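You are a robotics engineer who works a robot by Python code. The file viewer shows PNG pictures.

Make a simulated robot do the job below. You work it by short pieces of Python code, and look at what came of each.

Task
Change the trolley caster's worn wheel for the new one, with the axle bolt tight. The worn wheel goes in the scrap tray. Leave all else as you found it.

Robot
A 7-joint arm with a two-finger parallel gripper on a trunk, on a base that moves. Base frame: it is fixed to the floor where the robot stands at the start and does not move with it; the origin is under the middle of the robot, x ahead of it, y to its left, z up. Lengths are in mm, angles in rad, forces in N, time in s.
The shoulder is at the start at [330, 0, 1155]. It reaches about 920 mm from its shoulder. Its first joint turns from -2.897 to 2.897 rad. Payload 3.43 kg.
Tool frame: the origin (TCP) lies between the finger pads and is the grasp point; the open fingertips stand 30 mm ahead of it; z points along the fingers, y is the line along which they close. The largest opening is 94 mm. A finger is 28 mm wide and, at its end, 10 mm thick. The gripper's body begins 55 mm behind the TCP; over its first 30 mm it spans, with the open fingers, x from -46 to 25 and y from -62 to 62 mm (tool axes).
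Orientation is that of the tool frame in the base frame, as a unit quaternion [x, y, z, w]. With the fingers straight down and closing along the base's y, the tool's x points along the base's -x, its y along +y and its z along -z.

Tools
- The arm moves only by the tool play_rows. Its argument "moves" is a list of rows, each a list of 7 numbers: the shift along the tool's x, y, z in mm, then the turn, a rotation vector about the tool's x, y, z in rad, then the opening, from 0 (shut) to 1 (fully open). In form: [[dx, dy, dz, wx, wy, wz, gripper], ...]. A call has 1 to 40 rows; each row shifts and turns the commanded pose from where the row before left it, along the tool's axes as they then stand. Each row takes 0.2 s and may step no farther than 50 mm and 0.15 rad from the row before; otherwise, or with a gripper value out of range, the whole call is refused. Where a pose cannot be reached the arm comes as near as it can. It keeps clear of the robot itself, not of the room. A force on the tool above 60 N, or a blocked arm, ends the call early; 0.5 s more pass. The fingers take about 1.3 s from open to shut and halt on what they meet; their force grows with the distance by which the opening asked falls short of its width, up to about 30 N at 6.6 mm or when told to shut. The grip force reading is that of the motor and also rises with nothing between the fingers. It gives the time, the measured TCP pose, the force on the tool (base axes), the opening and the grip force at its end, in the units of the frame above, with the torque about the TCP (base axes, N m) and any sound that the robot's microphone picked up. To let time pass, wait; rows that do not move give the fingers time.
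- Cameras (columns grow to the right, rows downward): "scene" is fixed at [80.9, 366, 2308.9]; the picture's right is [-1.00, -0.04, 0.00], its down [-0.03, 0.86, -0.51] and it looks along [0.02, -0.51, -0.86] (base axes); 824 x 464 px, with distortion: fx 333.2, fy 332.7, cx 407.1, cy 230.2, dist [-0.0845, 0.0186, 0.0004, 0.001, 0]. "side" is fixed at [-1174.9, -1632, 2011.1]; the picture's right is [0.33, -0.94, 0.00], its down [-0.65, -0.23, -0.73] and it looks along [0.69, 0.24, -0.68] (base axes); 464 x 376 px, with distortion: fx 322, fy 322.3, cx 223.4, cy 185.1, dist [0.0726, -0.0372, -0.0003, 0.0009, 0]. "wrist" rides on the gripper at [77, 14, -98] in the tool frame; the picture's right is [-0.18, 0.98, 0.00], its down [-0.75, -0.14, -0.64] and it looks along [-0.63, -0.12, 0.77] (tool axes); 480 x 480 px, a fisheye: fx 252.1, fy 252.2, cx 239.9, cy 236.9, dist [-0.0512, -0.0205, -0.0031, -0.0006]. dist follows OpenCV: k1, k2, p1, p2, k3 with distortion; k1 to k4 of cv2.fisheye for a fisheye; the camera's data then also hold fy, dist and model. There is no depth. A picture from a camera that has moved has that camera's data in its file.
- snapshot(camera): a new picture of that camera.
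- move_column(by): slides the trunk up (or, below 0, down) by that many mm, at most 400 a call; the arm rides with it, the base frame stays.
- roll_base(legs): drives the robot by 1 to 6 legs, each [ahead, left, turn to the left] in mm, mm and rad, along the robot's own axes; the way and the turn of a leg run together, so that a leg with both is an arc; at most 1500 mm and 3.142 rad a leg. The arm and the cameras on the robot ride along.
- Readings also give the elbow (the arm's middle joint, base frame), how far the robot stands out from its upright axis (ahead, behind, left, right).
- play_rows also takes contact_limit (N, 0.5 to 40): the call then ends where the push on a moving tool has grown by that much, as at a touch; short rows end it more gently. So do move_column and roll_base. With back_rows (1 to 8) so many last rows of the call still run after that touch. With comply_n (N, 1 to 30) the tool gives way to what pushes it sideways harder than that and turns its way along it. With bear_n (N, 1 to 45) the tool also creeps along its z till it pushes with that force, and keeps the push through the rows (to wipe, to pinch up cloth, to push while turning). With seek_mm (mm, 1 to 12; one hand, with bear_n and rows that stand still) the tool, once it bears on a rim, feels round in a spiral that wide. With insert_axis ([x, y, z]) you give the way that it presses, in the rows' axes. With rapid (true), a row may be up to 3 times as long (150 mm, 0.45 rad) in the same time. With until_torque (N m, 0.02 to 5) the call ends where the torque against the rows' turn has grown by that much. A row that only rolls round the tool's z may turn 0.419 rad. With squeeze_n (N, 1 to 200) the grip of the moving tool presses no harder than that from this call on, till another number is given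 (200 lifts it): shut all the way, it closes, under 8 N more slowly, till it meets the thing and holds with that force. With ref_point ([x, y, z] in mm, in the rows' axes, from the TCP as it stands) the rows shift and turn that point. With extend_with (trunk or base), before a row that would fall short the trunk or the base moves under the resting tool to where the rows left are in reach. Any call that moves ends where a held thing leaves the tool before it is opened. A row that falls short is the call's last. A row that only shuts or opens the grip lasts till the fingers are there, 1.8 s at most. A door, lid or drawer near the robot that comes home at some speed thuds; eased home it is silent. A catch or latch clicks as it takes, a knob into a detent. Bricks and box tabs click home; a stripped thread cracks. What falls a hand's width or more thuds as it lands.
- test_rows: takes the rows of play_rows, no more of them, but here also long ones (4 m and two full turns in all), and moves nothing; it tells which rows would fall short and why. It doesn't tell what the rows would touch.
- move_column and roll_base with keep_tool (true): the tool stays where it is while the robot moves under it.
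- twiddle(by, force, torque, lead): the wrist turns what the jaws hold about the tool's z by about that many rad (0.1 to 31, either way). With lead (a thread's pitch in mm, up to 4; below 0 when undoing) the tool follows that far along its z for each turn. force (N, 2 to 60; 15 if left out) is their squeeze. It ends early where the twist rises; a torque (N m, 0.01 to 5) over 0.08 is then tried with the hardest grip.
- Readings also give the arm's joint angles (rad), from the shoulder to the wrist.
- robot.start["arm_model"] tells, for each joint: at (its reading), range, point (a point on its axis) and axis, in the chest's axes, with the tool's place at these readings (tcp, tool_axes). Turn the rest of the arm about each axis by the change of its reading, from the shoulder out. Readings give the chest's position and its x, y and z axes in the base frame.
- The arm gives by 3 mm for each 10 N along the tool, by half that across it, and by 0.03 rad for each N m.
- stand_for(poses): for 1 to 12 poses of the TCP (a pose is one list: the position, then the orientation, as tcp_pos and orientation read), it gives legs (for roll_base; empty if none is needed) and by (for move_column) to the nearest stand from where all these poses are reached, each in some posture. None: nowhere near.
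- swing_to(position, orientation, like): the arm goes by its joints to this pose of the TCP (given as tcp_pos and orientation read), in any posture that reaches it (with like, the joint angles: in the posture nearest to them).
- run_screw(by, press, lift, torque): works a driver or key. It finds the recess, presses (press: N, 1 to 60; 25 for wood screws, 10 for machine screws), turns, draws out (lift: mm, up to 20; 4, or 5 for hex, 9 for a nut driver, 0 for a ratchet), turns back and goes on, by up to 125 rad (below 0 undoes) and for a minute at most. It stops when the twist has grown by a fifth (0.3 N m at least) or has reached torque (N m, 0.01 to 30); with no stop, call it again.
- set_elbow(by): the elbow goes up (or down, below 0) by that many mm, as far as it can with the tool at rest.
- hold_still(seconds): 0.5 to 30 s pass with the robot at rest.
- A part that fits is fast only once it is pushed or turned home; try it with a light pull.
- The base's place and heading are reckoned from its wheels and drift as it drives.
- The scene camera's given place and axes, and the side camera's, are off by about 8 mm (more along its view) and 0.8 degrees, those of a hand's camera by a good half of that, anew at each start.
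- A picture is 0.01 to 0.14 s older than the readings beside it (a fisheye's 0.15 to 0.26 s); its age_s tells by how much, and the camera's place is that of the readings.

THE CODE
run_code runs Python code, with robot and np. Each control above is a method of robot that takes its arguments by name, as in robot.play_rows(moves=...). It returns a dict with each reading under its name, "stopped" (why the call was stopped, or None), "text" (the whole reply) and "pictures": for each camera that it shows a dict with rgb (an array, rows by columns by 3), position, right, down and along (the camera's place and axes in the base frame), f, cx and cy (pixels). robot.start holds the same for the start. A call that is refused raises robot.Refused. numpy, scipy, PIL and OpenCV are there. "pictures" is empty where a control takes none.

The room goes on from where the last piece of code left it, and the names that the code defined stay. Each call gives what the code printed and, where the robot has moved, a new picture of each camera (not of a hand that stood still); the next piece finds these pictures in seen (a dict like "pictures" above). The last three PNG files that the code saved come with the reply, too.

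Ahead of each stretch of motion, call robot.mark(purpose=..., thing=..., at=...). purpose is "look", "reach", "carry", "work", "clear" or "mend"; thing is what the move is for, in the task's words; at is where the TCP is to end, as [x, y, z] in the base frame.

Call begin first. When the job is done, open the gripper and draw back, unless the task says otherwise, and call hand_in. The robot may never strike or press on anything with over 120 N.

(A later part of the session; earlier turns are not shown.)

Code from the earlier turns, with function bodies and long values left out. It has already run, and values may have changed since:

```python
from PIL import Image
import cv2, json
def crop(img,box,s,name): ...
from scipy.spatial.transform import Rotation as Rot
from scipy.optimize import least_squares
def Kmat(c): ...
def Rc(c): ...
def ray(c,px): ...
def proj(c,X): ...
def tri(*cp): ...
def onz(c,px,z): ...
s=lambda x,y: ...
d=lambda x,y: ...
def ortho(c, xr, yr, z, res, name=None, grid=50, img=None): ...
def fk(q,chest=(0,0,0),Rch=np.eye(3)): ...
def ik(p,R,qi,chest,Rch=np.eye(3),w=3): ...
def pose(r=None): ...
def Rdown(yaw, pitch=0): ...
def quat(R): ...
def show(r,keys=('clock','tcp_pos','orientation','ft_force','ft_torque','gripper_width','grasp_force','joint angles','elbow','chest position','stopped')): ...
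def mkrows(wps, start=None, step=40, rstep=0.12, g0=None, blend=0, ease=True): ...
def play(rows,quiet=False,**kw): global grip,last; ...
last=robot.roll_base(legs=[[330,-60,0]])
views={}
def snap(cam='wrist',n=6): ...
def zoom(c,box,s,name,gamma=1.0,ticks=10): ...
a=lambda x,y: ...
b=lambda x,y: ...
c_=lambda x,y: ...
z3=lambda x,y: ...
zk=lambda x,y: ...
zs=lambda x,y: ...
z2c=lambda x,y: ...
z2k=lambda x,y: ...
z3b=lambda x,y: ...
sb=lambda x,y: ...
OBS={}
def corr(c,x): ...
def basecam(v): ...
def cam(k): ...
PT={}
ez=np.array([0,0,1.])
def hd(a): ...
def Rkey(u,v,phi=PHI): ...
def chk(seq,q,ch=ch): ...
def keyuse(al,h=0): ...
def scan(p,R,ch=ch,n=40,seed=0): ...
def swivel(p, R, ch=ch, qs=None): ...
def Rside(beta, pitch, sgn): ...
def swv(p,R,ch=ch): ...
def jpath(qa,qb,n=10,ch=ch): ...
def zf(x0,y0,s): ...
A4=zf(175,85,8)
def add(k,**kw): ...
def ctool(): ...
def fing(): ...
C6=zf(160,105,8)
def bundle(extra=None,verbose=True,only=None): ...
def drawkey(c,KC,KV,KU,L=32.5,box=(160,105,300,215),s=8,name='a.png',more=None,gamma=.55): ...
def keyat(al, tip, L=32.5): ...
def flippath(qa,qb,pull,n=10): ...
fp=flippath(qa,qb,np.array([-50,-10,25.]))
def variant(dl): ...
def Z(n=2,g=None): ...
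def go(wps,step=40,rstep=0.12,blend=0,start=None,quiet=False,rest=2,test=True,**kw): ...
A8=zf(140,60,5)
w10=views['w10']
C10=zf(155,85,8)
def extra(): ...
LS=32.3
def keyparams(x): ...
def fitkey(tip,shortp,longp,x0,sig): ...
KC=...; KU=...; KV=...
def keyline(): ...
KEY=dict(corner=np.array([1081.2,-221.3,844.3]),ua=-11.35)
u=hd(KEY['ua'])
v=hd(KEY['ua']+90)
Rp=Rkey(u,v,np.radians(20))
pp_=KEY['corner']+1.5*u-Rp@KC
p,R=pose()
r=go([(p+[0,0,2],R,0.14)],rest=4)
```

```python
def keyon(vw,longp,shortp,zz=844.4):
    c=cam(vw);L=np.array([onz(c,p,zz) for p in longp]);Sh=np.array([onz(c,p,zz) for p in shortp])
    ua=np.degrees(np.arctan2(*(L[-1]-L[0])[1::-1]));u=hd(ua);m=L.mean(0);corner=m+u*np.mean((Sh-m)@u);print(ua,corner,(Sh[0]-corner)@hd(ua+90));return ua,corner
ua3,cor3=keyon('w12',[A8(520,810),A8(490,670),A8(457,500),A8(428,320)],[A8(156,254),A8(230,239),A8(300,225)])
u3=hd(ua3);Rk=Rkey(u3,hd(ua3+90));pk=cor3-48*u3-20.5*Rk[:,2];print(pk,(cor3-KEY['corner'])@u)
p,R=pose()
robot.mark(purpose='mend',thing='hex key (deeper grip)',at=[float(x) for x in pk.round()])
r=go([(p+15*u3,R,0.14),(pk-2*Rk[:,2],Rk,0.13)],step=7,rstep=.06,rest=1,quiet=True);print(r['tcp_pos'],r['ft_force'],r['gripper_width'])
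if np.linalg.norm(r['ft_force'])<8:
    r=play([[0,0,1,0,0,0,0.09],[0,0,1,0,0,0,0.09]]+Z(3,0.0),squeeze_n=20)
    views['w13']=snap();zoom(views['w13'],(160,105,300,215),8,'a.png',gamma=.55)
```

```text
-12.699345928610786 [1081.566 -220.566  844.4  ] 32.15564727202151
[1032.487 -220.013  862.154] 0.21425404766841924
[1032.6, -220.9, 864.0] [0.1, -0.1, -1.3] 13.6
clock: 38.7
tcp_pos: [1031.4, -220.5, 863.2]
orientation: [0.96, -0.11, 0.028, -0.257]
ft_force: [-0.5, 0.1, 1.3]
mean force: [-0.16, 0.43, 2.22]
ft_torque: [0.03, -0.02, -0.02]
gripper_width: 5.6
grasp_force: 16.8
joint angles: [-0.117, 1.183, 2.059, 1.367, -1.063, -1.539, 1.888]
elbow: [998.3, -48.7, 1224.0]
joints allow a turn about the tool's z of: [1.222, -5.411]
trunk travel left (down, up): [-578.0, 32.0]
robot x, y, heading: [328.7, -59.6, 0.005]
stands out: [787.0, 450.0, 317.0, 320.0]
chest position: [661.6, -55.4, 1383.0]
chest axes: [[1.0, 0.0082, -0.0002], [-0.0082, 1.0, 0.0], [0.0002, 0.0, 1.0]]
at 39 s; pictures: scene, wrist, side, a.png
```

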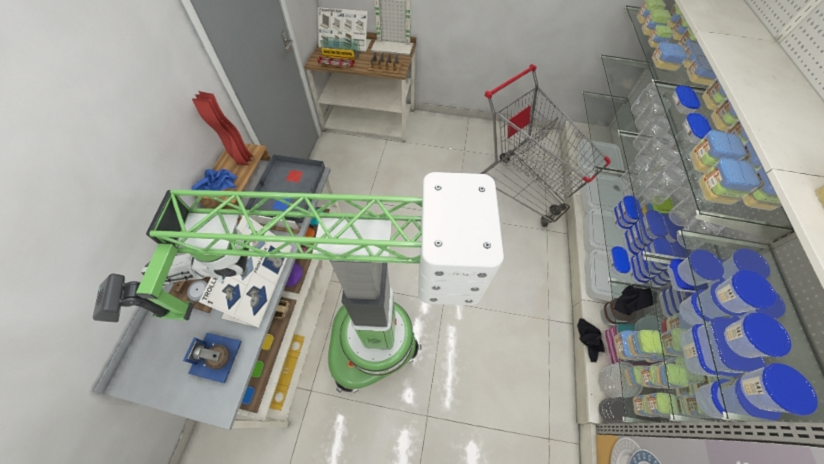

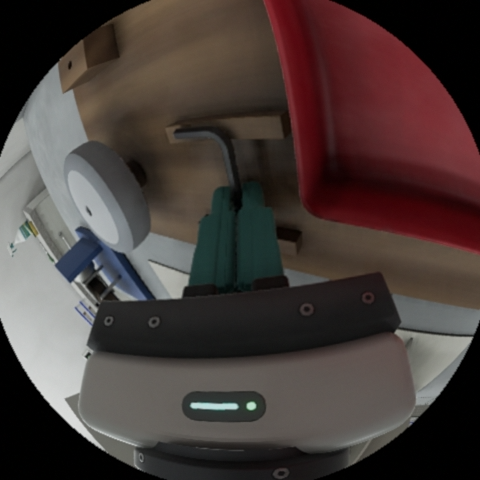

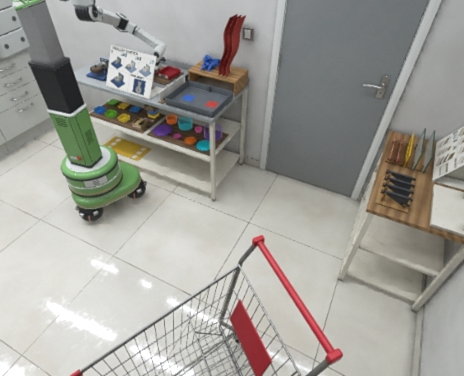

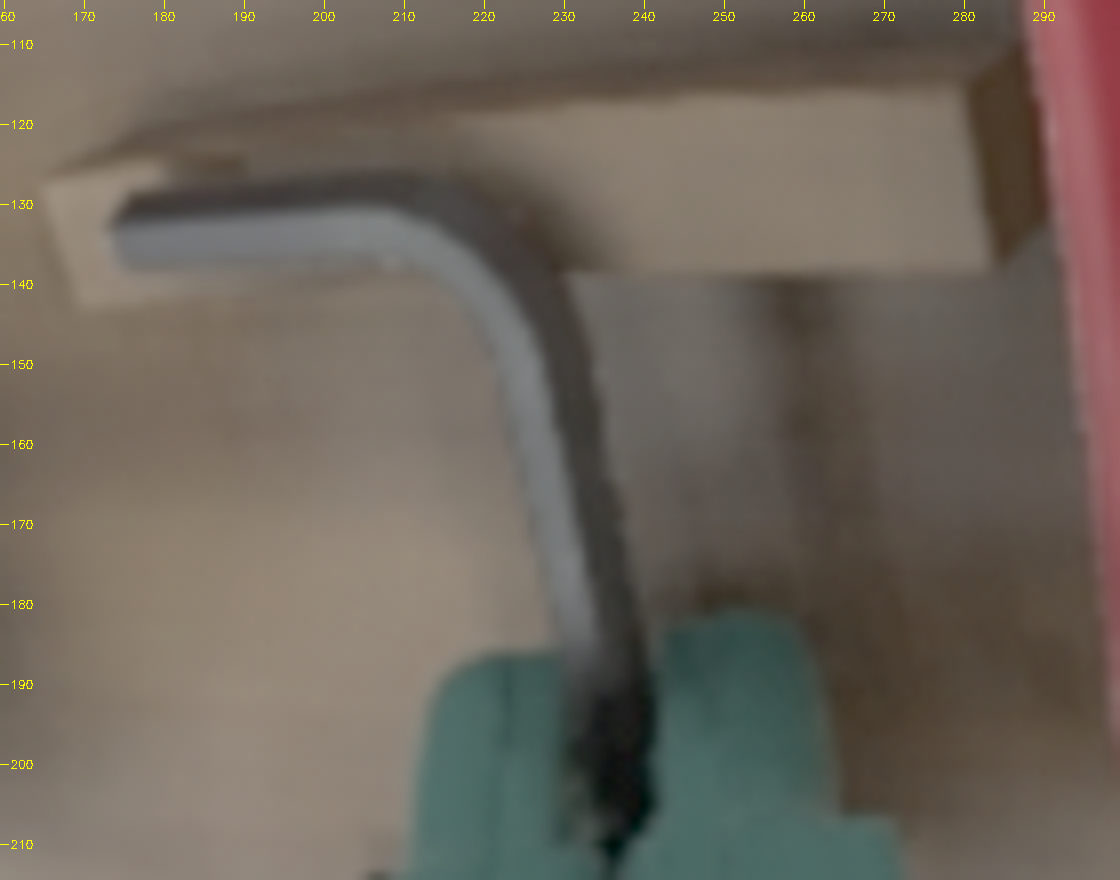

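```python
KEYPOSE=pose();pg,Rg=KEYPOSE
robot.mark(purpose='carry',thing='hex key to the axle bolt',at=[823,196,999])
r=go([(pg+[6,0,45],Rg,0.0)],step=12)
views['w14']=snap()
Image.fromarray(np.hstack([zoom(views[k],(160,105,270,235),5.5,None,gamma=.6) for k in('w13','w14')])).save('a.png')
```

```text
clock: 40.2
tcp_pos: [1037.2, -220.5, 907.9]
orientation: [0.96, -0.109, 0.027, -0.257]
ft_force: [0.7, 0.0, -0.5]
mean force: [-0.33, -0.09, -0.24]
ft_torque: [-0.01, 0.04, 0.02]
gripper_width: 5.6
grasp_force: 17.1
joint angles: [-0.152, 1.255, 2.021, 1.466, -1.103, -1.607, 1.88]
elbow: [1010.8, -33.2, 1250.4]
joints allow a turn about the tool's z of: [1.222, -5.236]
trunk travel left (down, up): [-578.0, 32.0]
robot x, y, heading: [328.7, -59.6, 0.005]
stands out: [793.0, 450.0, 317.0, 320.0]
chest position: [661.6, -55.4, 1383.0]
chest axes: [[1.0, 0.0082, -0.0002], [-0.0082, 1.0, 0.0], [0.0002, 0.0, 1.0]]
at 40 s; pictures: scene, wrist, side, a.png
```

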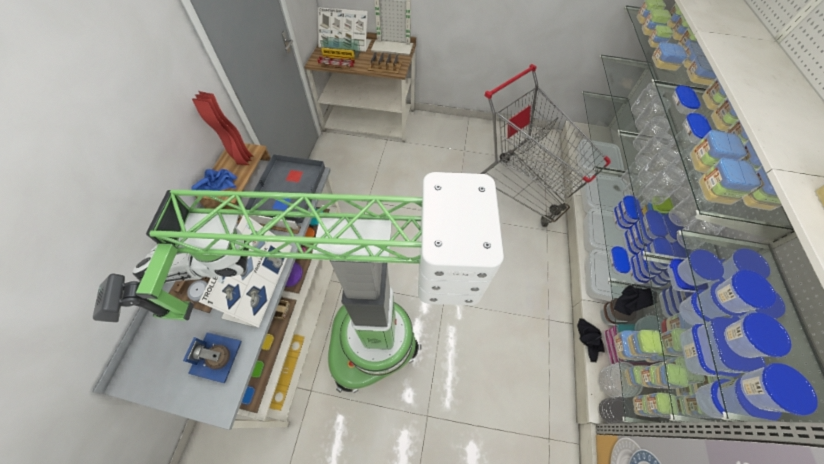

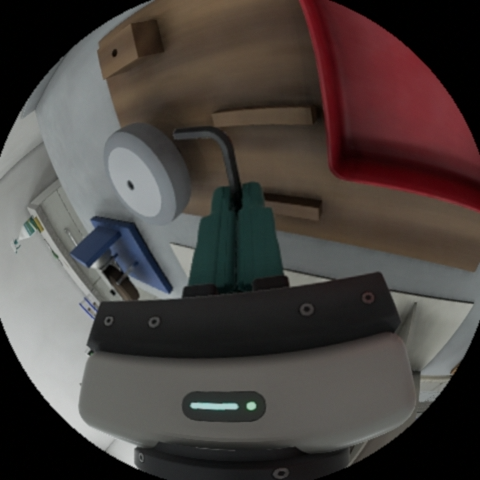

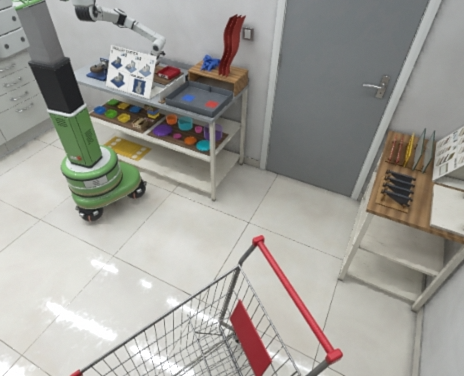

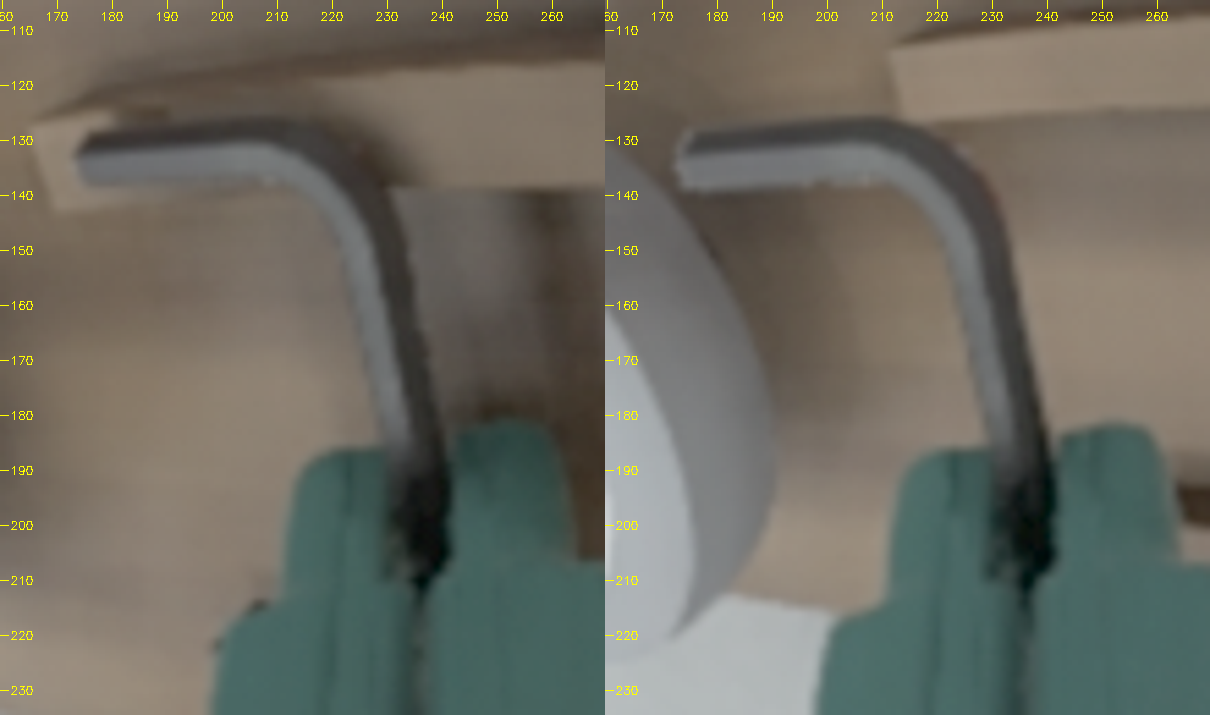

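```python
(KC,KV,KU),xk=fitkey(C6(127,232),[C6(230,222),C6(340,217)],[C6(553,400),C6(579,520),C6(603,640)],np.array([49,21.7,.52,0,0]),np.array([5,.7,.05,.02,.4]))
def keyat(al,tip):
    Kt=np.c_[KU,KV,np.cross(KU,KV)];Kw=np.c_[hd(al),-ez,np.cross(hd(al),-ez)];R=Rot.from_matrix(Kw@np.linalg.inv(Kt)).as_matrix()
    return tip-R@(KC+LS*KV),R
BOLT=np.array([875.0,183.5,917.0])
r=go([(fp[1][0]-[15,0,15],fp[1][1])]+fp[2:5],step=30,rstep=.1,blend=1.5,rest=0)
ch=np.array(last['chest position']);qn=np.array(last['joint angles'])
pe,Re=keyat(10,BOLT+[0,0,40])
qe,e=ik(pe,Re,np.array([-1.85,1.42,2.2,1.65,.65,1.2,.6]),ch);print(qe,e);jpath(qn,qe,ch=ch)
```

```text
fit [49.407 21.771] [28.127 -0.439] 0.46684900774945015 [ 0.3  0.3 -0.4  0.7 -0.6 -0.5  0.1  0.1  0.1 -0.6 -0.4  1.2]
clock: 43.6
tcp_pos: [1196.7, -58.0, 1024.3]
orientation: [0.911, 0.11, 0.349, 0.192]
ft_force: [-0.6, 0.3, -0.1]
ft_torque: [-0.05, 0.02, 0.0]
gripper_width: 5.6
grasp_force: 16.9
joint angles: [-1.044, 1.358, 1.902, 1.827, -0.688, -0.639, 1.696]
elbow: [868.5, 239.5, 1293.9]
joints allow a turn about the tool's z of: [0.349, -5.934]
trunk travel left (down, up): [-578.0, 32.0]
robot x, y, heading: [328.7, -59.6, 0.005]
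stands out: [898.0, 450.0, 365.0, 312.0]
chest position: [661.6, -55.2, 1383.3]
chest axes: [[1.0, 0.0082, -0.0002], [-0.0082, 1.0, -0.0001], [0.0002, 0.0001, 1.0]]
[-1.913  1.516  2.213  1.779  0.574  1.206  0.51 ] 0.009764988058097602
0.0 tcp [1198.  -62. 1024.] z [ 0.67 -0.28 -0.69] x [0.74 0.33 0.59] wrist [1060.   -5. 1165.] elb [ 873.  238. 1293.] off 0
0.1 tcp [1207.  -28. 1034.] z [ 0.75 -0.33 -0.58] x [0.66 0.4  0.63] wrist [1053.   39. 1152.] elb [ 847.  257. 1298.] off 35
0.2 tcp [1204.    4. 1043.] z [ 0.79 -0.39 -0.48] x [0.61 0.45 0.65] wrist [1042.   83. 1141.] elb [ 819.  273. 1303.] off 61
0.3 tcp [1190.   34. 1049.] z [ 0.8  -0.45 -0.4 ] x [0.59 0.48 0.65] wrist [1026.  127. 1130.] elb [ 790.  286. 1307.] off 79
0.4 tcp [1164.   61. 1051.] z [ 0.77 -0.53 -0.35] x [0.61 0.48 0.63] wrist [1006.  170. 1122.] elb [ 760.  297. 1312.] off 88
0.5 tcp [1129.   86. 1048.] z [ 0.72 -0.61 -0.32] x [0.66 0.47 0.59] wrist [ 981.  211. 1114.] elb [ 728.  305. 1317.] off 89
0.6 tcp [1084.  110. 1040.] z [ 0.65 -0.69 -0.33] x [0.73 0.43 0.54] wrist [ 951.  250. 1108.] elb [ 696.  311. 1321.] off 82
0.7 tcp [1030.  132. 1029.] z [ 0.55 -0.75 -0.36] x [0.81 0.38 0.45] wrist [ 917.  287. 1103.] elb [ 664.  313. 1326.] off 68
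0.8 tcp [ 968.  154. 1018.] z [ 0.43 -0.81 -0.4 ] x [0.89 0.31 0.34] wrist [ 879.  320. 1099.] elb [ 631.  313. 1331.] off 49
0.9 tcp [ 898.  174. 1007.] z [ 0.3  -0.85 -0.44] x [0.95 0.24 0.18] wrist [ 838.  348. 1097.] elb [ 598.  309. 1336.] off 26
1.0 tcp [823. 194. 999.] z [ 0.15 -0.87 -0.47] x [ 0.99  0.17 -0.  ] wrist [ 793.  372. 1096.] elb [ 566.  303. 1341.] off 0
at 44 s; pictures: scene, wrist, side
```

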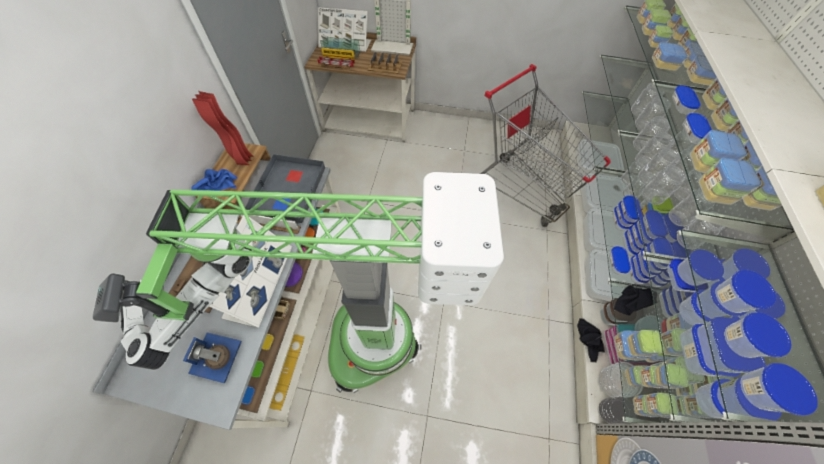

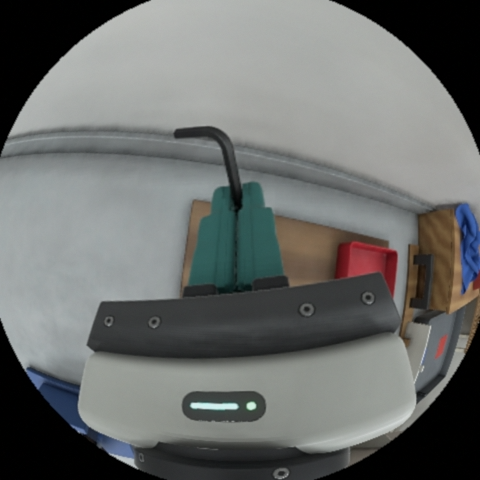

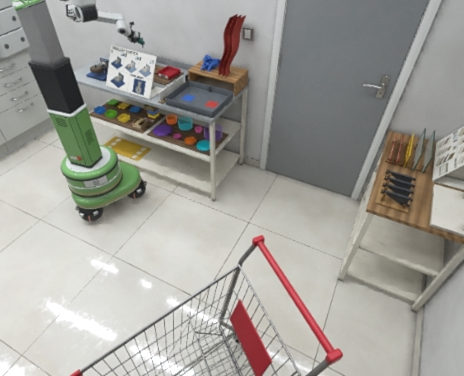

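```python
views['w15']=snap(n=8)
robot.mark(purpose='carry',thing='hex key to the axle bolt',at=[float(x) for x in pe.round()])
last=robot.swing_to(position=[float(x) for x in pe],orientation=[float(x) for x in quat(Re)],like=[float(x) for x in qe]);show(last)
r=play(Z(2),quiet=True);print(r['tcp_pos'],pe,Rot.from_matrix(pose()[1]@Re.T).as_rotvec())
views['w16']=snap(n=16)
zoom(views['w16'],(70,70,270,230),5.5,'a.png',gamma=.6);
```

```text
Traceback (most recent call last):
  File "code44", line 4, in <module>
    last=robot.swing_to(position=[float(x) for x in pe],orientation=[float(x) for x in quat(Re)],like=[float(x) for x in qe]);show(last)
Refused: it found no way there; nothing moved
at 44 s; pictures: scene, wrist, side
```

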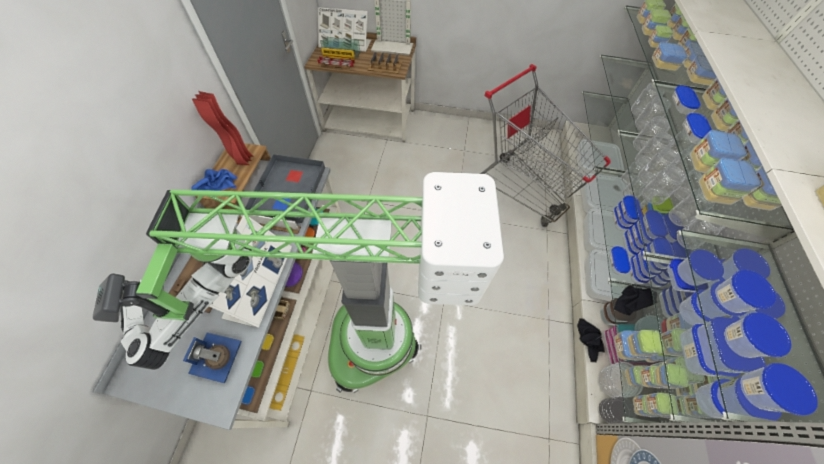

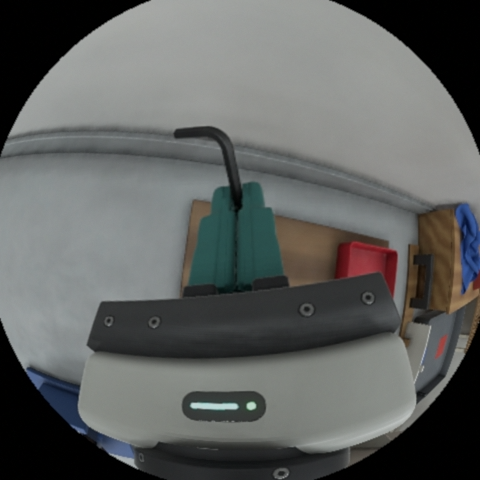

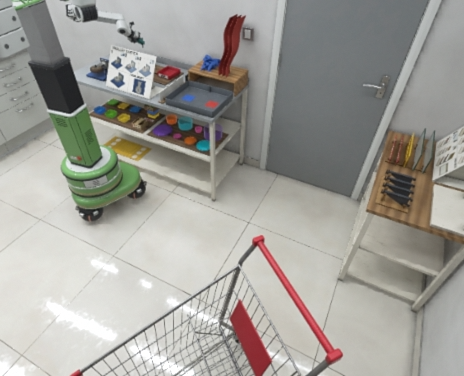

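```python
cands=[]
for q2 in (1.35,1.2,1.05):
    f=lambda q:np.r_[fk(q,ch)[0]-pe,300*Rot.from_matrix(fk(q,ch)[1]@Re.T).as_rotvec(),300*(q[1]-q2)]
    q=least_squares(f,qe).x;print(q.round(2),fk(q,ch)[2][3].round());cands.append(q)
p0,R0=pose()
for q in cands:
    path=[fk(qn+t*(q-qn),ch)[:2] for t in np.linspace(.1,1,10)]
    for rs in (.12,.06):
        rows=mkrows(path,step=40*rs/.12,rstep=rs,blend=1)
        print(len(rows),robot.test_rows(moves=rows[:40])['text'][:200])
jpath(qn,cands[1],ch=ch)
```

```text
[-2.05  1.35  2.04  1.82  0.8   1.35  0.32] [ 525.  277. 1286.]
[-2.15  1.2   1.92  1.83  0.94  1.5   0.2 ] [ 506.  250. 1237.]
[-2.21  1.05  1.8   1.85  1.06  1.65  0.1 ] [ 500.  221. 1191.]
16 every row is in reach
30 every row is in reach
17 every row is in reach
32 every row is in reach
18 every row is in reach
35 every row is in reach
0.0 tcp [1198.  -62. 1024.] z [ 0.67 -0.28 -0.69] x [0.74 0.33 0.59] wrist [1060.   -5. 1165.] elb [ 873.  238. 1293.] off 0
0.1 tcp [1212.  -31. 1044.] z [ 0.78 -0.35 -0.53] x [0.63 0.45 0.63] wrist [1053.   41. 1152.] elb [ 839.  258. 1288.] off 40
0.2 tcp [1211.    0. 1065.] z [ 0.83 -0.42 -0.37] x [0.56 0.53 0.64] wrist [1042.   87. 1141.] elb [ 803.  274. 1282.] off 72
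0.3 tcp [1196.   29. 1081.] z [ 0.83 -0.5  -0.24] x [0.53 0.57 0.63] wrist [1026.  132. 1130.] elb [ 766.  286. 1276.] off 95
0.4 tcp [1168.   55. 1090.] z [ 0.79 -0.59 -0.15] x [0.55 0.58 0.61] wrist [1005.  175. 1121.] elb [ 727.  294. 1270.] off 106
0.5 tcp [1129.   78. 1091.] z [ 0.73 -0.68 -0.11] x [0.6  0.55 0.58] wrist [ 980.  217. 1114.] elb [ 688.  297. 1265.] off 107
0.6 tcp [1082.  100. 1082.] z [ 0.64 -0.76 -0.12] x [0.68 0.49 0.54] wrist [ 951.  256. 1107.] elb [ 650.  296. 1259.] off 96
0.7 tcp [1026.  122. 1065.] z [ 0.54 -0.83 -0.18] x [0.78 0.4  0.47] wrist [ 917.  291. 1102.] elb [ 612.  291. 1254.] off 78
0.8 tcp [ 965.  145. 1044.] z [ 0.42 -0.87 -0.27] x [0.88 0.31 0.37] wrist [ 879.  323. 1099.] elb [ 575.  281. 1248.] off 54
0.9 tcp [ 897.  169. 1020.] z [ 0.29 -0.88 -0.37] x [0.95 0.22 0.21] wrist [ 837.  350. 1097.] elb [ 539.  267. 1243.] off 27
1.0 tcp [823. 194. 999.] z [ 0.15 -0.87 -0.47] x [ 0.99  0.17 -0.  ] wrist [ 793.  372. 1096.] elb [ 506.  250. 1237.] off 0
at 44 s; pictures: scene, wrist, side
```

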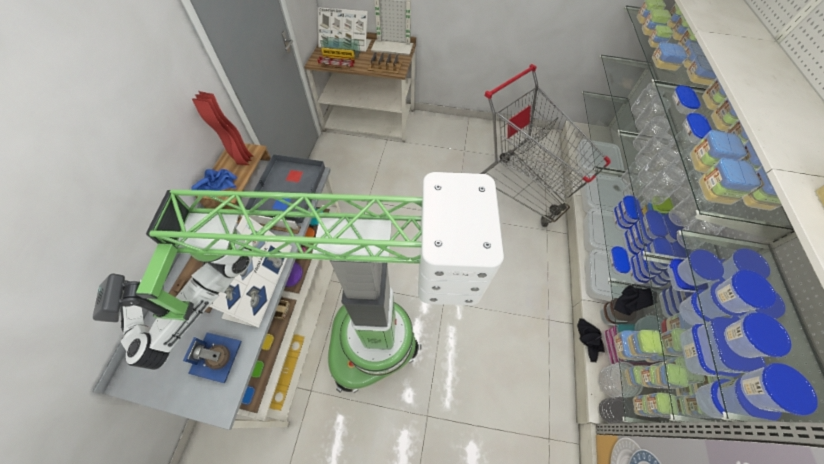

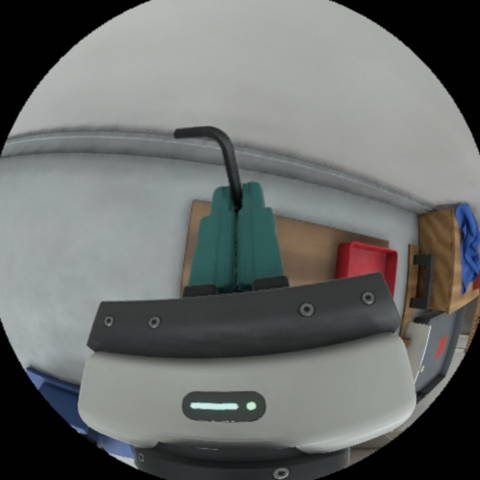

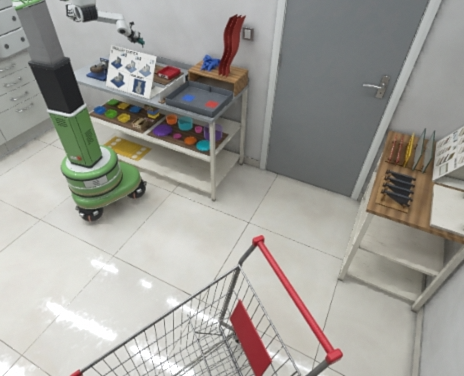

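```python
q=cands[0]*.5+cands[1]*.5;q,_=ik(pe,Re,q,ch)
path=[fk(qn+t*(q-qn),ch)[:2] for t in np.linspace(.1,1,10)]
robot.mark(purpose='carry',thing='hex key to the axle bolt',at=[float(x) for x in pe.round()])
r=go(path,step=32,rstep=.095,blend=1,rest=3)
print(pe,Rot.from_matrix(pose()[1]@Re.T).as_rotvec())
views['w16']=snap(n=16)
zoom(views['w16'],(70,70,270,230),5.5,'a.png',gamma=.6);
```

```text
clock: 48.6
tcp_pos: [823.9, 193.7, 1001.1]
orientation: [0.855, 0.073, 0.038, 0.511]
ft_force: [0.3, 0.0, -1.0]
mean force: [-0.55, -0.02, -0.51]
ft_torque: [0.01, -0.02, 0.02]
gripper_width: 5.6
grasp_force: 16.4
joint angles: [-1.815, 1.602, 2.306, 1.765, 0.435, 1.154, 0.616]
elbow: [598.2, 310.2, 1364.8]
joints allow a turn about the tool's z of: [2.967, -0.698]
trunk travel left (down, up): [-578.0, 32.0]
robot x, y, heading: [328.7, -59.6, 0.005]
stands out: [584.0, 450.0, 483.0, 312.0]
chest position: [661.3, -55.2, 1378.8]
chest axes: [[1.0, 0.0082, -0.0001], [-0.0082, 1.0, -0.0002], [0.0001, 0.0002, 1.0]]
[823.136 194.074 999.152] [ 0.002  0.006 -0.003]
at 49 s; pictures: scene, wrist, side, a.png
```

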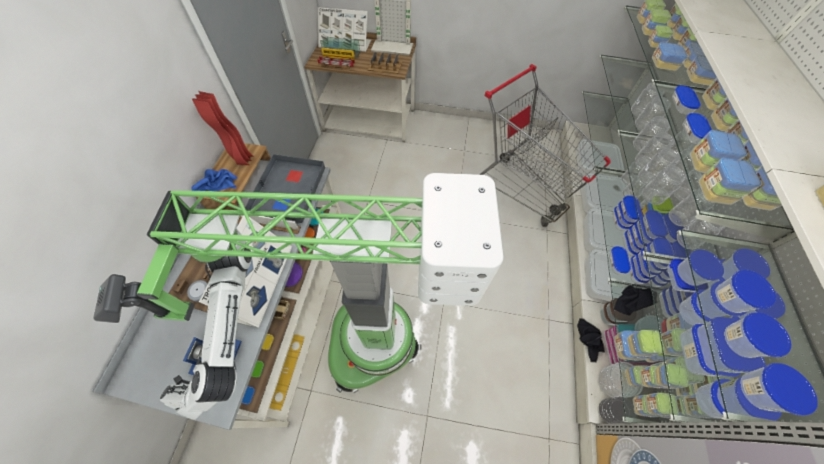

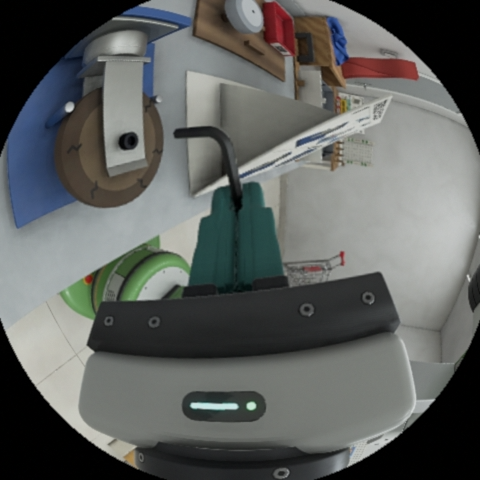

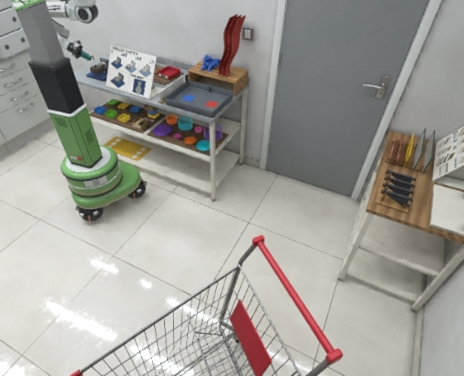

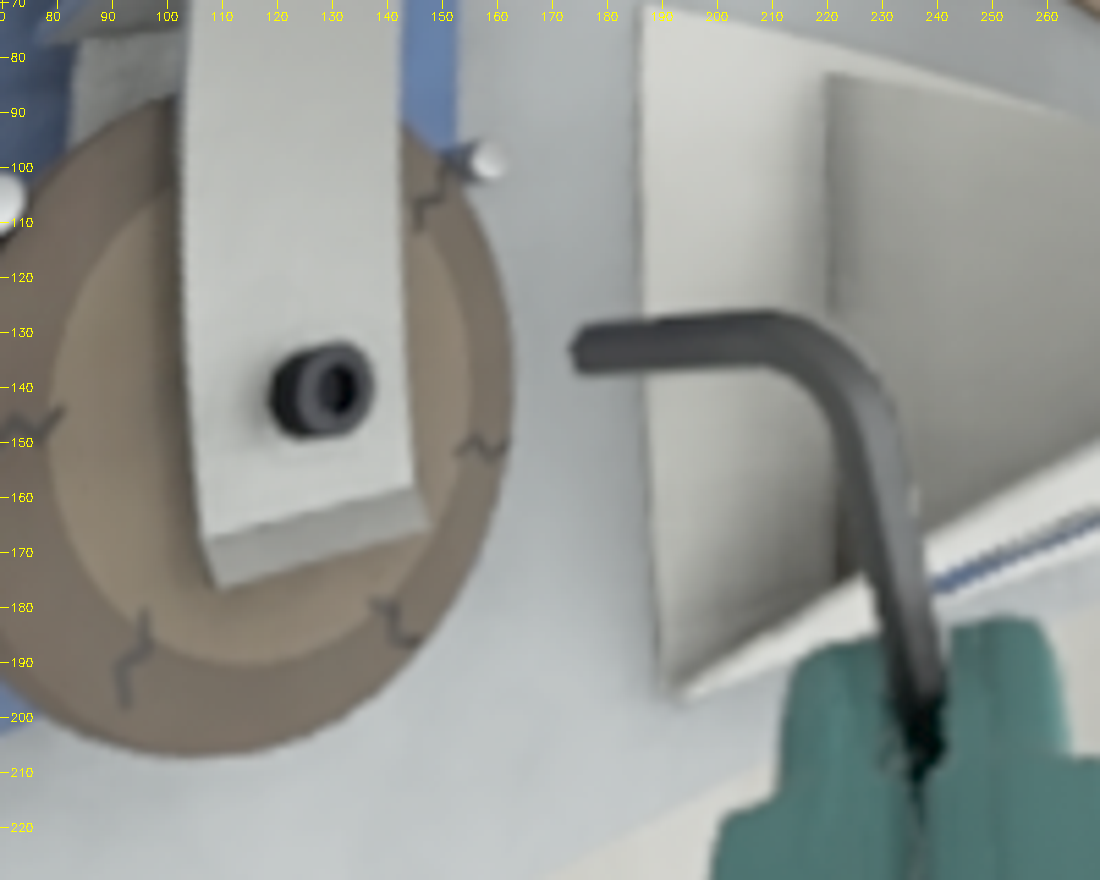

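```python
def snapf(n=24):
    rs=[robot.snapshot(camera='wrist') for i in range(n)]
    c=dict(rs[-1]['pictures']['wrist']);F=np.mean([r['pictures']['wrist']['rgb'].astype(np.float32) for r in rs],0);c['F']=F;c['rgb']=F.round().astype(np.uint8);c['tool']=pose();return c
w16=views['w16']=snapf(30)
def stretch(c,box,s,lo,hi,name=None):
    g=np.clip((c['F'].mean(2)-lo)/(hi-lo),0,1)*255
    return zoom(np.dstack([g]*3).round().astype(np.uint8),box,s,name,ticks=5)
print(w16['F'][130:152,116:140].mean(2).round().astype(int))
stretch(w16,(112,124,146,156),26,0,70,'a.png')
zoom(w16,(0,0,200,230),4.6,'b.png',gamma=.7)
zoom(w16,(180,0,400,130),5,'c.png',gamma=.8);
```

```text
[[156 156 156 154 153 152 151 149 150 154 157 157 157 156 155 156 158 161 162 161 157 155 156 157]
 [153 153 152 150 148 148 149 148 149 152 155 155 152 142 132 124 127 139 150 158 157 156 155 157]
 [151 150 147 144 143 146 149 143 134 127 125 116  99  87  78  72  73  83 110 144 153 158 157 157]
 [147 145 140 135 134 134 128 109  89  74  66  55  42  40  41  40  40  43  64  99 129 155 159 157]
 [141 137 130 125 122 108  81  53  36  27  25  28  35  40  41  41  39  39  41  56  97 143 157 156]
 [135 128 120 112  97  67  35  15  11  15  27  38  43  43  38  33  33  35  38  42  72 117 146 155]
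 [127 119 109  91  60  30  12   9  12  23  37  43  43  35  22  15  17  24  32  37  52  92 135 155]
 [120 112 101  65  28  10   9   9  15  32  43  44  34  21   9   4   4  10  22  34  45  82 130 156]
 [113 104  90  45  10   7   8   8  19  38  45  41  24  15  11   5   1   2  14  31  37  66 122 153]
 [109  98  78  35   6   7   7   9  23  41  44  37  20  15  13   6   1   1  10  27  36  58 114 148]
 [104  89  64  26   5   7   7  11  27  42  43  33  19  15  13   7   2   1   8  25  37  57 110 148]
 [101  86  56  21   6   7   7  12  29  43  43  32  19  15  13   7   1   1   8  25  39  63 114 151]
 [ 99  85  52  17   5   7   6  13  31  43  44  35  21  15  13   6   1   1  12  27  42  72 122 153]
 [ 96  85  50  16   5   7   7  12  30  43  45  40  24  15  10   3   1   5  21  33  47  88 137 156]
 [ 97  89  65  26   5   7   7   9  25  44  47  42  32  25  15   4   5  16  31  38  56 106 149 160]
 [ 98  92  80  42  11   6   7   8  19  37  45  45  42  38  28  19  23  31  39  46  79 128 156 161]
 [101  97  91  64  29   8   7   8  13  27  41  46  46  44  39  34  36  39  43  68 116 148 160 160]
 [108 105 107  92  55  20   8   7   8  17  31  42  44  44  41  38  38  44  66 108 149 158 159 160]
 [116 116 122 118  86  49  27  17  11  12  18  27  35  39  41  46  52  74 112 148 164 159 160 161]
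 [124 123 127 128 117  98  77  57  43  45  53  58  65  75  83  92 105 124 146 161 164 161 162 163]
 [131 130 132 135 138 141 134 114 102 108 117 123 132 140 143 146 151 157 160 162 164 164 164 164]
 [142 142 142 143 147 154 157 154 154 154 155 154 155 158 158 159 160 160 159 160 163 165 165 165]]
at 49 s; pictures: a.png, b.png, c.png
```

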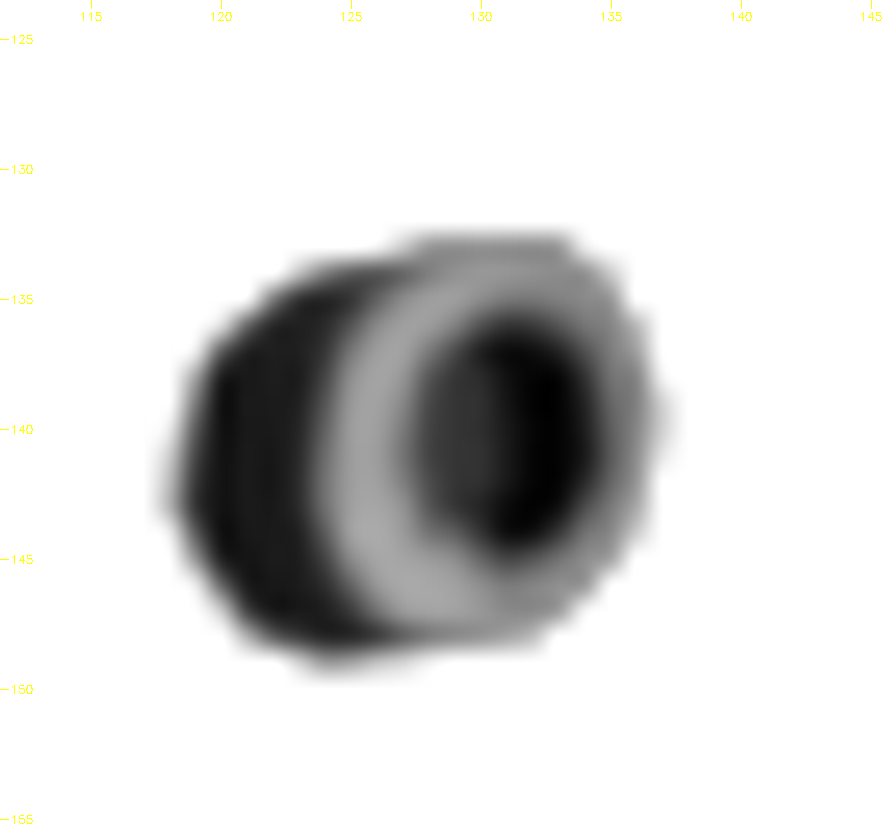

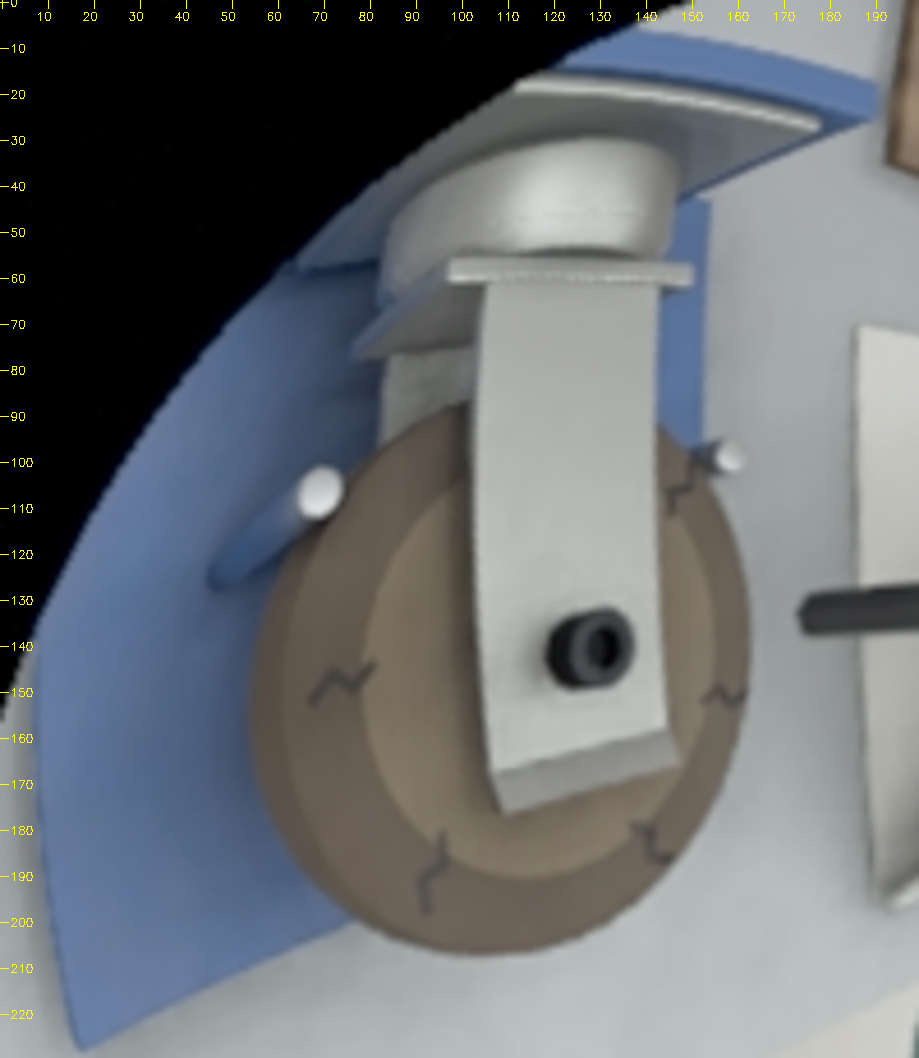

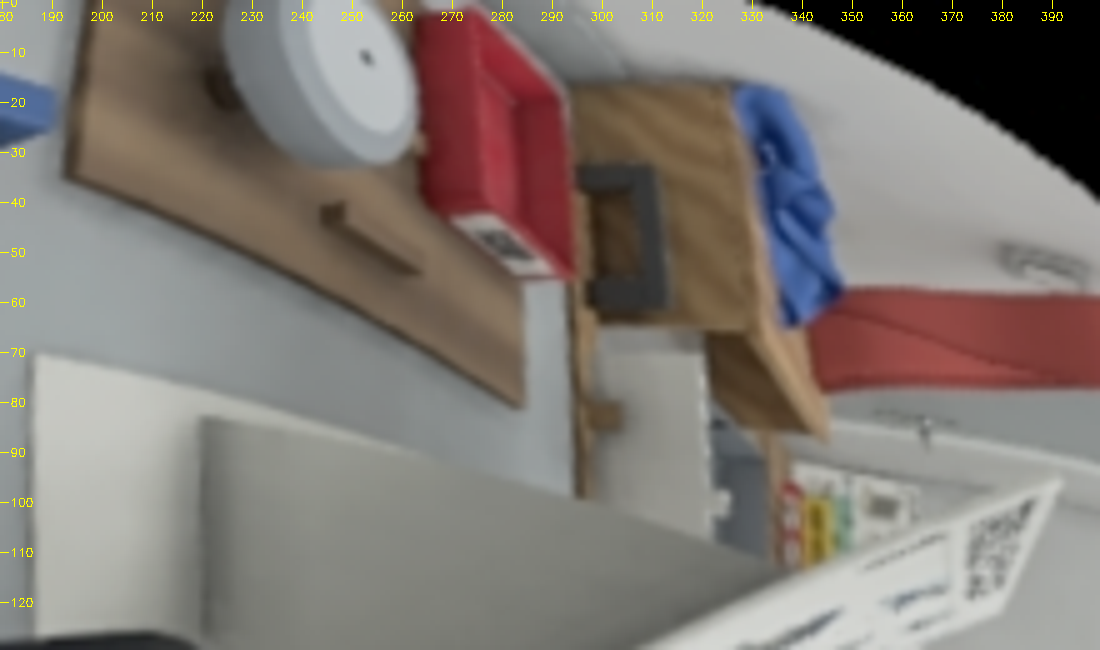

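```python
B16=zf(0,0,4.6);C16=zf(180,0,5);A16=zf(70,70,5.5)
add('bolt',w16=(130.9,140.1));add('pinL',w16=B16(321,491));add('pinR',w16=A16(487,161));add('plateFL',w16=B16(82,1050));add('legL',w16=A16(205,537));add('legR',w16=A16(413,484))
add('bore',w16=C16(366,58));add('boardNL',w16=C16(72,176));add('foot',w16=C16(36,354));add('cardTL',w16=C16(1062,481));add('cardBL',w16=A16(668,700))
OBS['pinR'].pop('w1',None)
bundle(extra,only=['bolt','pinL','pinR','plateFL','plateFR','plateBL','legL','legR','bore','boardNL','foot','cardTL','cardBL','hole'])
def orthoF(c,F,ctr,half,res,z):
    xs=ctr[0]+np.arange(half,-half-1e-6,-res);ys=ctr[1]+np.arange(half,-half-1e-6,-res);X,Y=np.meshgrid(xs,ys,indexing='ij')
    uv=proj(c,np.c_[X.ravel(),Y.ravel(),np.full(X.size,z)]).reshape(X.shape+(2,)).astype(np.float32)
    return cv2.remap(F,uv[...,0],uv[...,1],cv2.INTER_LANCZOS4)
g=orthoF(cam('w16'),w16['F'].mean(2).astype(np.float32),PT['bolt'],9,.02,PT['bolt'][2])
Image.fromarray((np.clip(g/60,0,1)*255).astype(np.uint8)).save('a.png')
```

```text
he [-0.174 -1.731 -4.152] [-0.04   0.305 -0.34 ] cost 51.01353530266605
w1 [ 2.2 -0.1 -1.3] [-0.13 -0.02  0.17]
w10 [-0.1 -0.1  0.1] [0.02 0.01 0.04]
w16 [0.1 0.  0.1] [-0.08  0.02  0.04]
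w2 [ 0.9 -0.9 -0.4] [ 0.05 -0.09  0.04]
w3 [0.4 0.8 0.2] [-0.11  0.36  0.66]
w4 [-0.4 -1.3  0.9] [ 0.08  0.04 -0.02]
w6 [-0.5  0.1  0.2] [ 0.05  0.11 -0.01]
w7 [-0.4 -1.2  1.3] [-0.28  0.21  0.05]
w8 [ 0.4  0.1 -0.2] [ 0.01 -0.07 -0.03]
bolt [874.8 183.5 915. ] {'w2': 0.2, 'w1': 0.2, 'S': 0.2, 'D': 0.3, 'w4': 0.4, 'w6': 0.4, 'w16': 0.2}
pinR [902.1 137.3 900.1] {'w2': 0.6, 'S': 0.1, 'w4': 0.2, 'w6': 0.4, 'w16': 0.4}
pinL [914.1 220.9 900.4] {'w2': 0.0, 'w1': 0.7, 'S': 0.3, 'w16': 0.1}
legR [856.8 168.4 907.4] {'w2': 0.4, 'w1': 0.5, 'S': 0.6, 'w16': 0.4}
legL [861.8 203.2 907.4] {'w2': 0.2, 'w1': 0.2, 'S': 0.2, 'w16': 0.1}
plateFR [820.9 101.5 838.5] {'w2': 0.2, 'w1': 0.2, 'S': 0.3, 'w4': 0.0}
plateFL [843.4 277.3 838.8] {'w2': 0.1, 'w1': 0.2, 'S': 0.1, 'D': 0.5, 'w16': 0.1}
plateBL [1009.7  254.   838.6] {'w2': 0.3, 'w1': 0.2, 'S': 0.3, 'w4': 0.1, 'w6': 0.3}
boardNL [1011.   -14.2  827.3] {'w3': 0.2, 'w2': 0.4, 'S': 0.4, 'w16': 0.4}
bore [1070.2 -101.6  886.4] {'w3': 0.1, 'S': 0.3, 'w4': 0.1, 'w6': 0.3, 'w7': 0.2, 'w16': 0.3}
hole [1193.2 -125.8  858.6] {'w3': 0.3, 'S': 0.2, 'w4': 0.1, 'w6': 0.2, 'w7': 0.2, 'w10': 0.1, 'w8': 0.1}
cardBL [757.6  34.3 824.5] {'w2': 0.4, 'S': 0.3, 'D': 0.3, 'w16': 0.5}
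cardTL [ 904.3   12.2 1086.6] {'S': 0.4, 'D': 0.4, 'w16': 0.1}
foot [946.3   5.9 824.1] {'w3': 0.2, 'S': 0.6, 'w4': 0.5, 'w6': 0.1, 'w16': 0.1}
at 49 s; pictures: a.png
```

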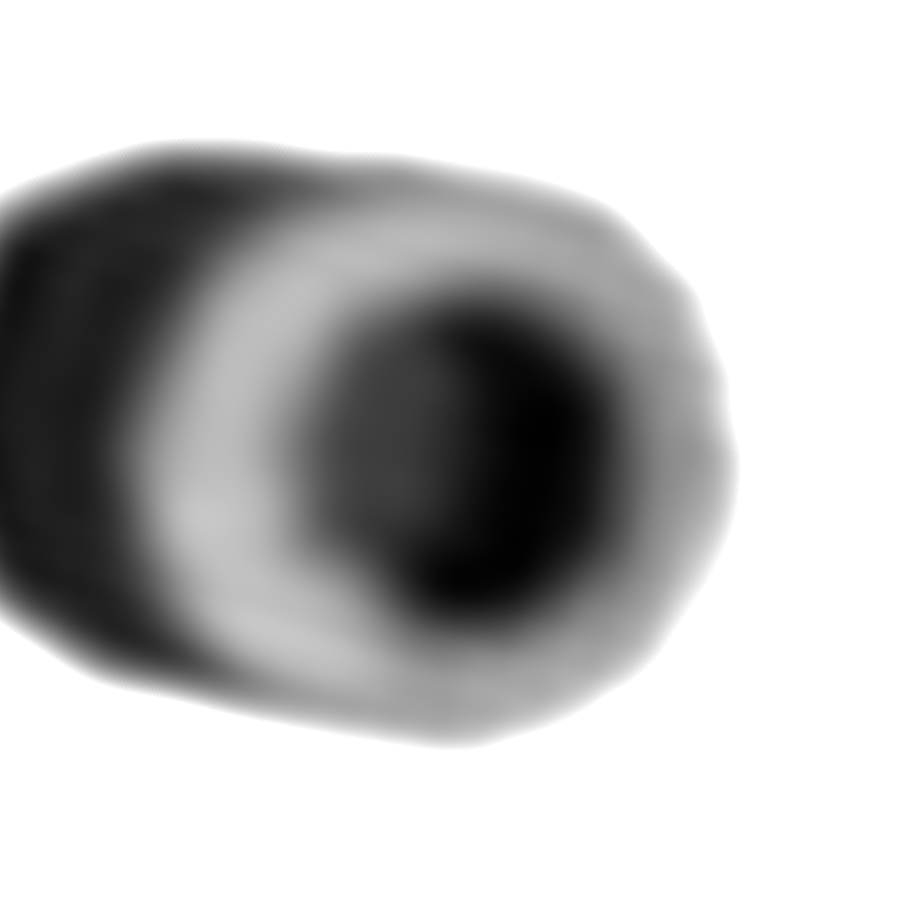

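```python
def rays_grid(c,box,ss=4):
    xs=box[0]-.5+(np.arange((box[2]-box[0])*ss)+.5)/ss;ys=box[1]-.5+(np.arange((box[3]-box[1])*ss)+.5)/ss
    U,V=np.meshgrid(xs,ys);x=(U-c['cx'])/c['f'];y=(V-c['cy'])/c['fy'];td=np.hypot(x,y);th=td.copy();k=c['dist']
    for i in range(12): th-=(th*(1+k[0]*th**2+k[1]*th**4+k[2]*th**6+k[3]*th**8)-td)/(1+3*k[0]*th**2+5*k[1]*th**4+7*k[2]*th**6+9*k[3]*th**8)
    return np.stack([np.sin(th)*x/td,np.sin(th)*y/td,np.cos(th)],-1)@Rc(c).T
from scipy.ndimage import gaussian_filter
from scipy.optimize import minimize
def headfit(c,B0,ang0=None,mask=None,half=13,name='a.png',H=8,verbose=True):
    uv=proj(c,B0-[0,0,2]);box=(int(uv[0])-half-2,int(uv[1])-half,int(uv[0])+half+2,int(uv[1])+half);ss=5
    Dv=rays_grid(c,box,ss);o=c['position'];I=c['F'][box[1]:box[3],box[0]:box[2]].mean(2)
    sg=lambda t,w=.06:1/(1+np.exp(np.clip(-t/w,-40,40)))
    M=np.ones_like(I,bool) if mask is None else mask(box)
    def model(x):
        cx,cy,an,af,Rh,bl=x;z=B0[2]
        Pt=o[:2]+Dv[...,:2]*((z-o[2])/Dv[...,2])[...,None]-[cx,cy];dxy=Dv[...,:2]/(-Dv[...,2:3])
        N=np.array([hd(an+30+60*i)[:2] for i in range(6)]);dist=Pt@N.T
        inhex=sg(af/2-dist.max(-1));top=sg(Rh-np.linalg.norm(Pt,axis=-1))
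        sp=dxy@N.T;dep=np.where(sp>1e-6,(af/2-dist)/np.maximum(sp,1e-6),99);w=np.exp(-np.clip(dep-dep.min(-1,keepdims=True),0,50)/.08);w/=w.sum(-1,keepdims=True)
        fl=sg(dep.min(-1)-5.0)
        t=np.clip(-(Pt*dxy).sum(-1)/(dxy**2).sum(-1),0,H);side=sg(Rh-np.linalg.norm(Pt+dxy*t[...,None],axis=-1))*(1-top);side=np.maximum(side,0)
        bg=np.clip(1-top-side,0,1);X=Pt[...,0]/6;Y=Pt[...,1]/6
        rb=np.linalg.norm(Pt+dxy*H,axis=-1)
        L=[top*(1-inhex),top*(1-inhex)*X,top*(1-inhex)*Y,inhex*fl]+[inhex*(1-fl)*w[...,i] for i in range(6)]+[side,bg,bg*X,bg*Y,bg*np.exp(-np.maximum(rb-Rh,0)/2.5)]
        A=np.stack([gaussian_filter(l,bl*ss).reshape(I.shape[0],ss,I.shape[1],ss).mean((1,3)) for l in L],-1)
        W=1/(8+I*.25)*M;Aw=(A*W[...,None]).reshape(-1,len(L));co=np.linalg.solve(Aw.T@Aw+1e-5*np.eye(len(L)),Aw.T@(I*W).ravel())
        return A@co,W
    def f(x):
        m,W=model(x);return ((m-I)*W).ravel()
    best=[]
    for an in ((-20,0,20) if ang0 is None else (ang0,)):
        r=least_squares(f,[B0[0],B0[1],an,6.2,6.5,.6],diff_step=None,x_scale=[.1,.1,3,.1,.1,.05],max_nfev=40);best.append((r.cost,r.x))
        if verbose: print(round(r.cost,3),r.x)
    x=min(best,key=lambda t:t[0])[1];m,W=model(x)
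    if name: Image.fromarray(np.hstack([cv2.resize((np.clip(t/70,0,1)*255).astype(np.uint8),None,fx=18,fy=18,interpolation=cv2.INTER_CUBIC) for t in (I,m)])).save(name)
    return x
xh=headfit(cam('w16'),PT['bolt'].copy())
```

```text
38.983 [874.691 183.373  -4.396   6.541   6.131   0.742]
38.986 [874.692 183.373  -2.605   6.552   6.132   0.742]
39.138 [874.694 183.385  19.827   6.663   6.135   0.75 ]
at 49 s; pictures: a.png
```

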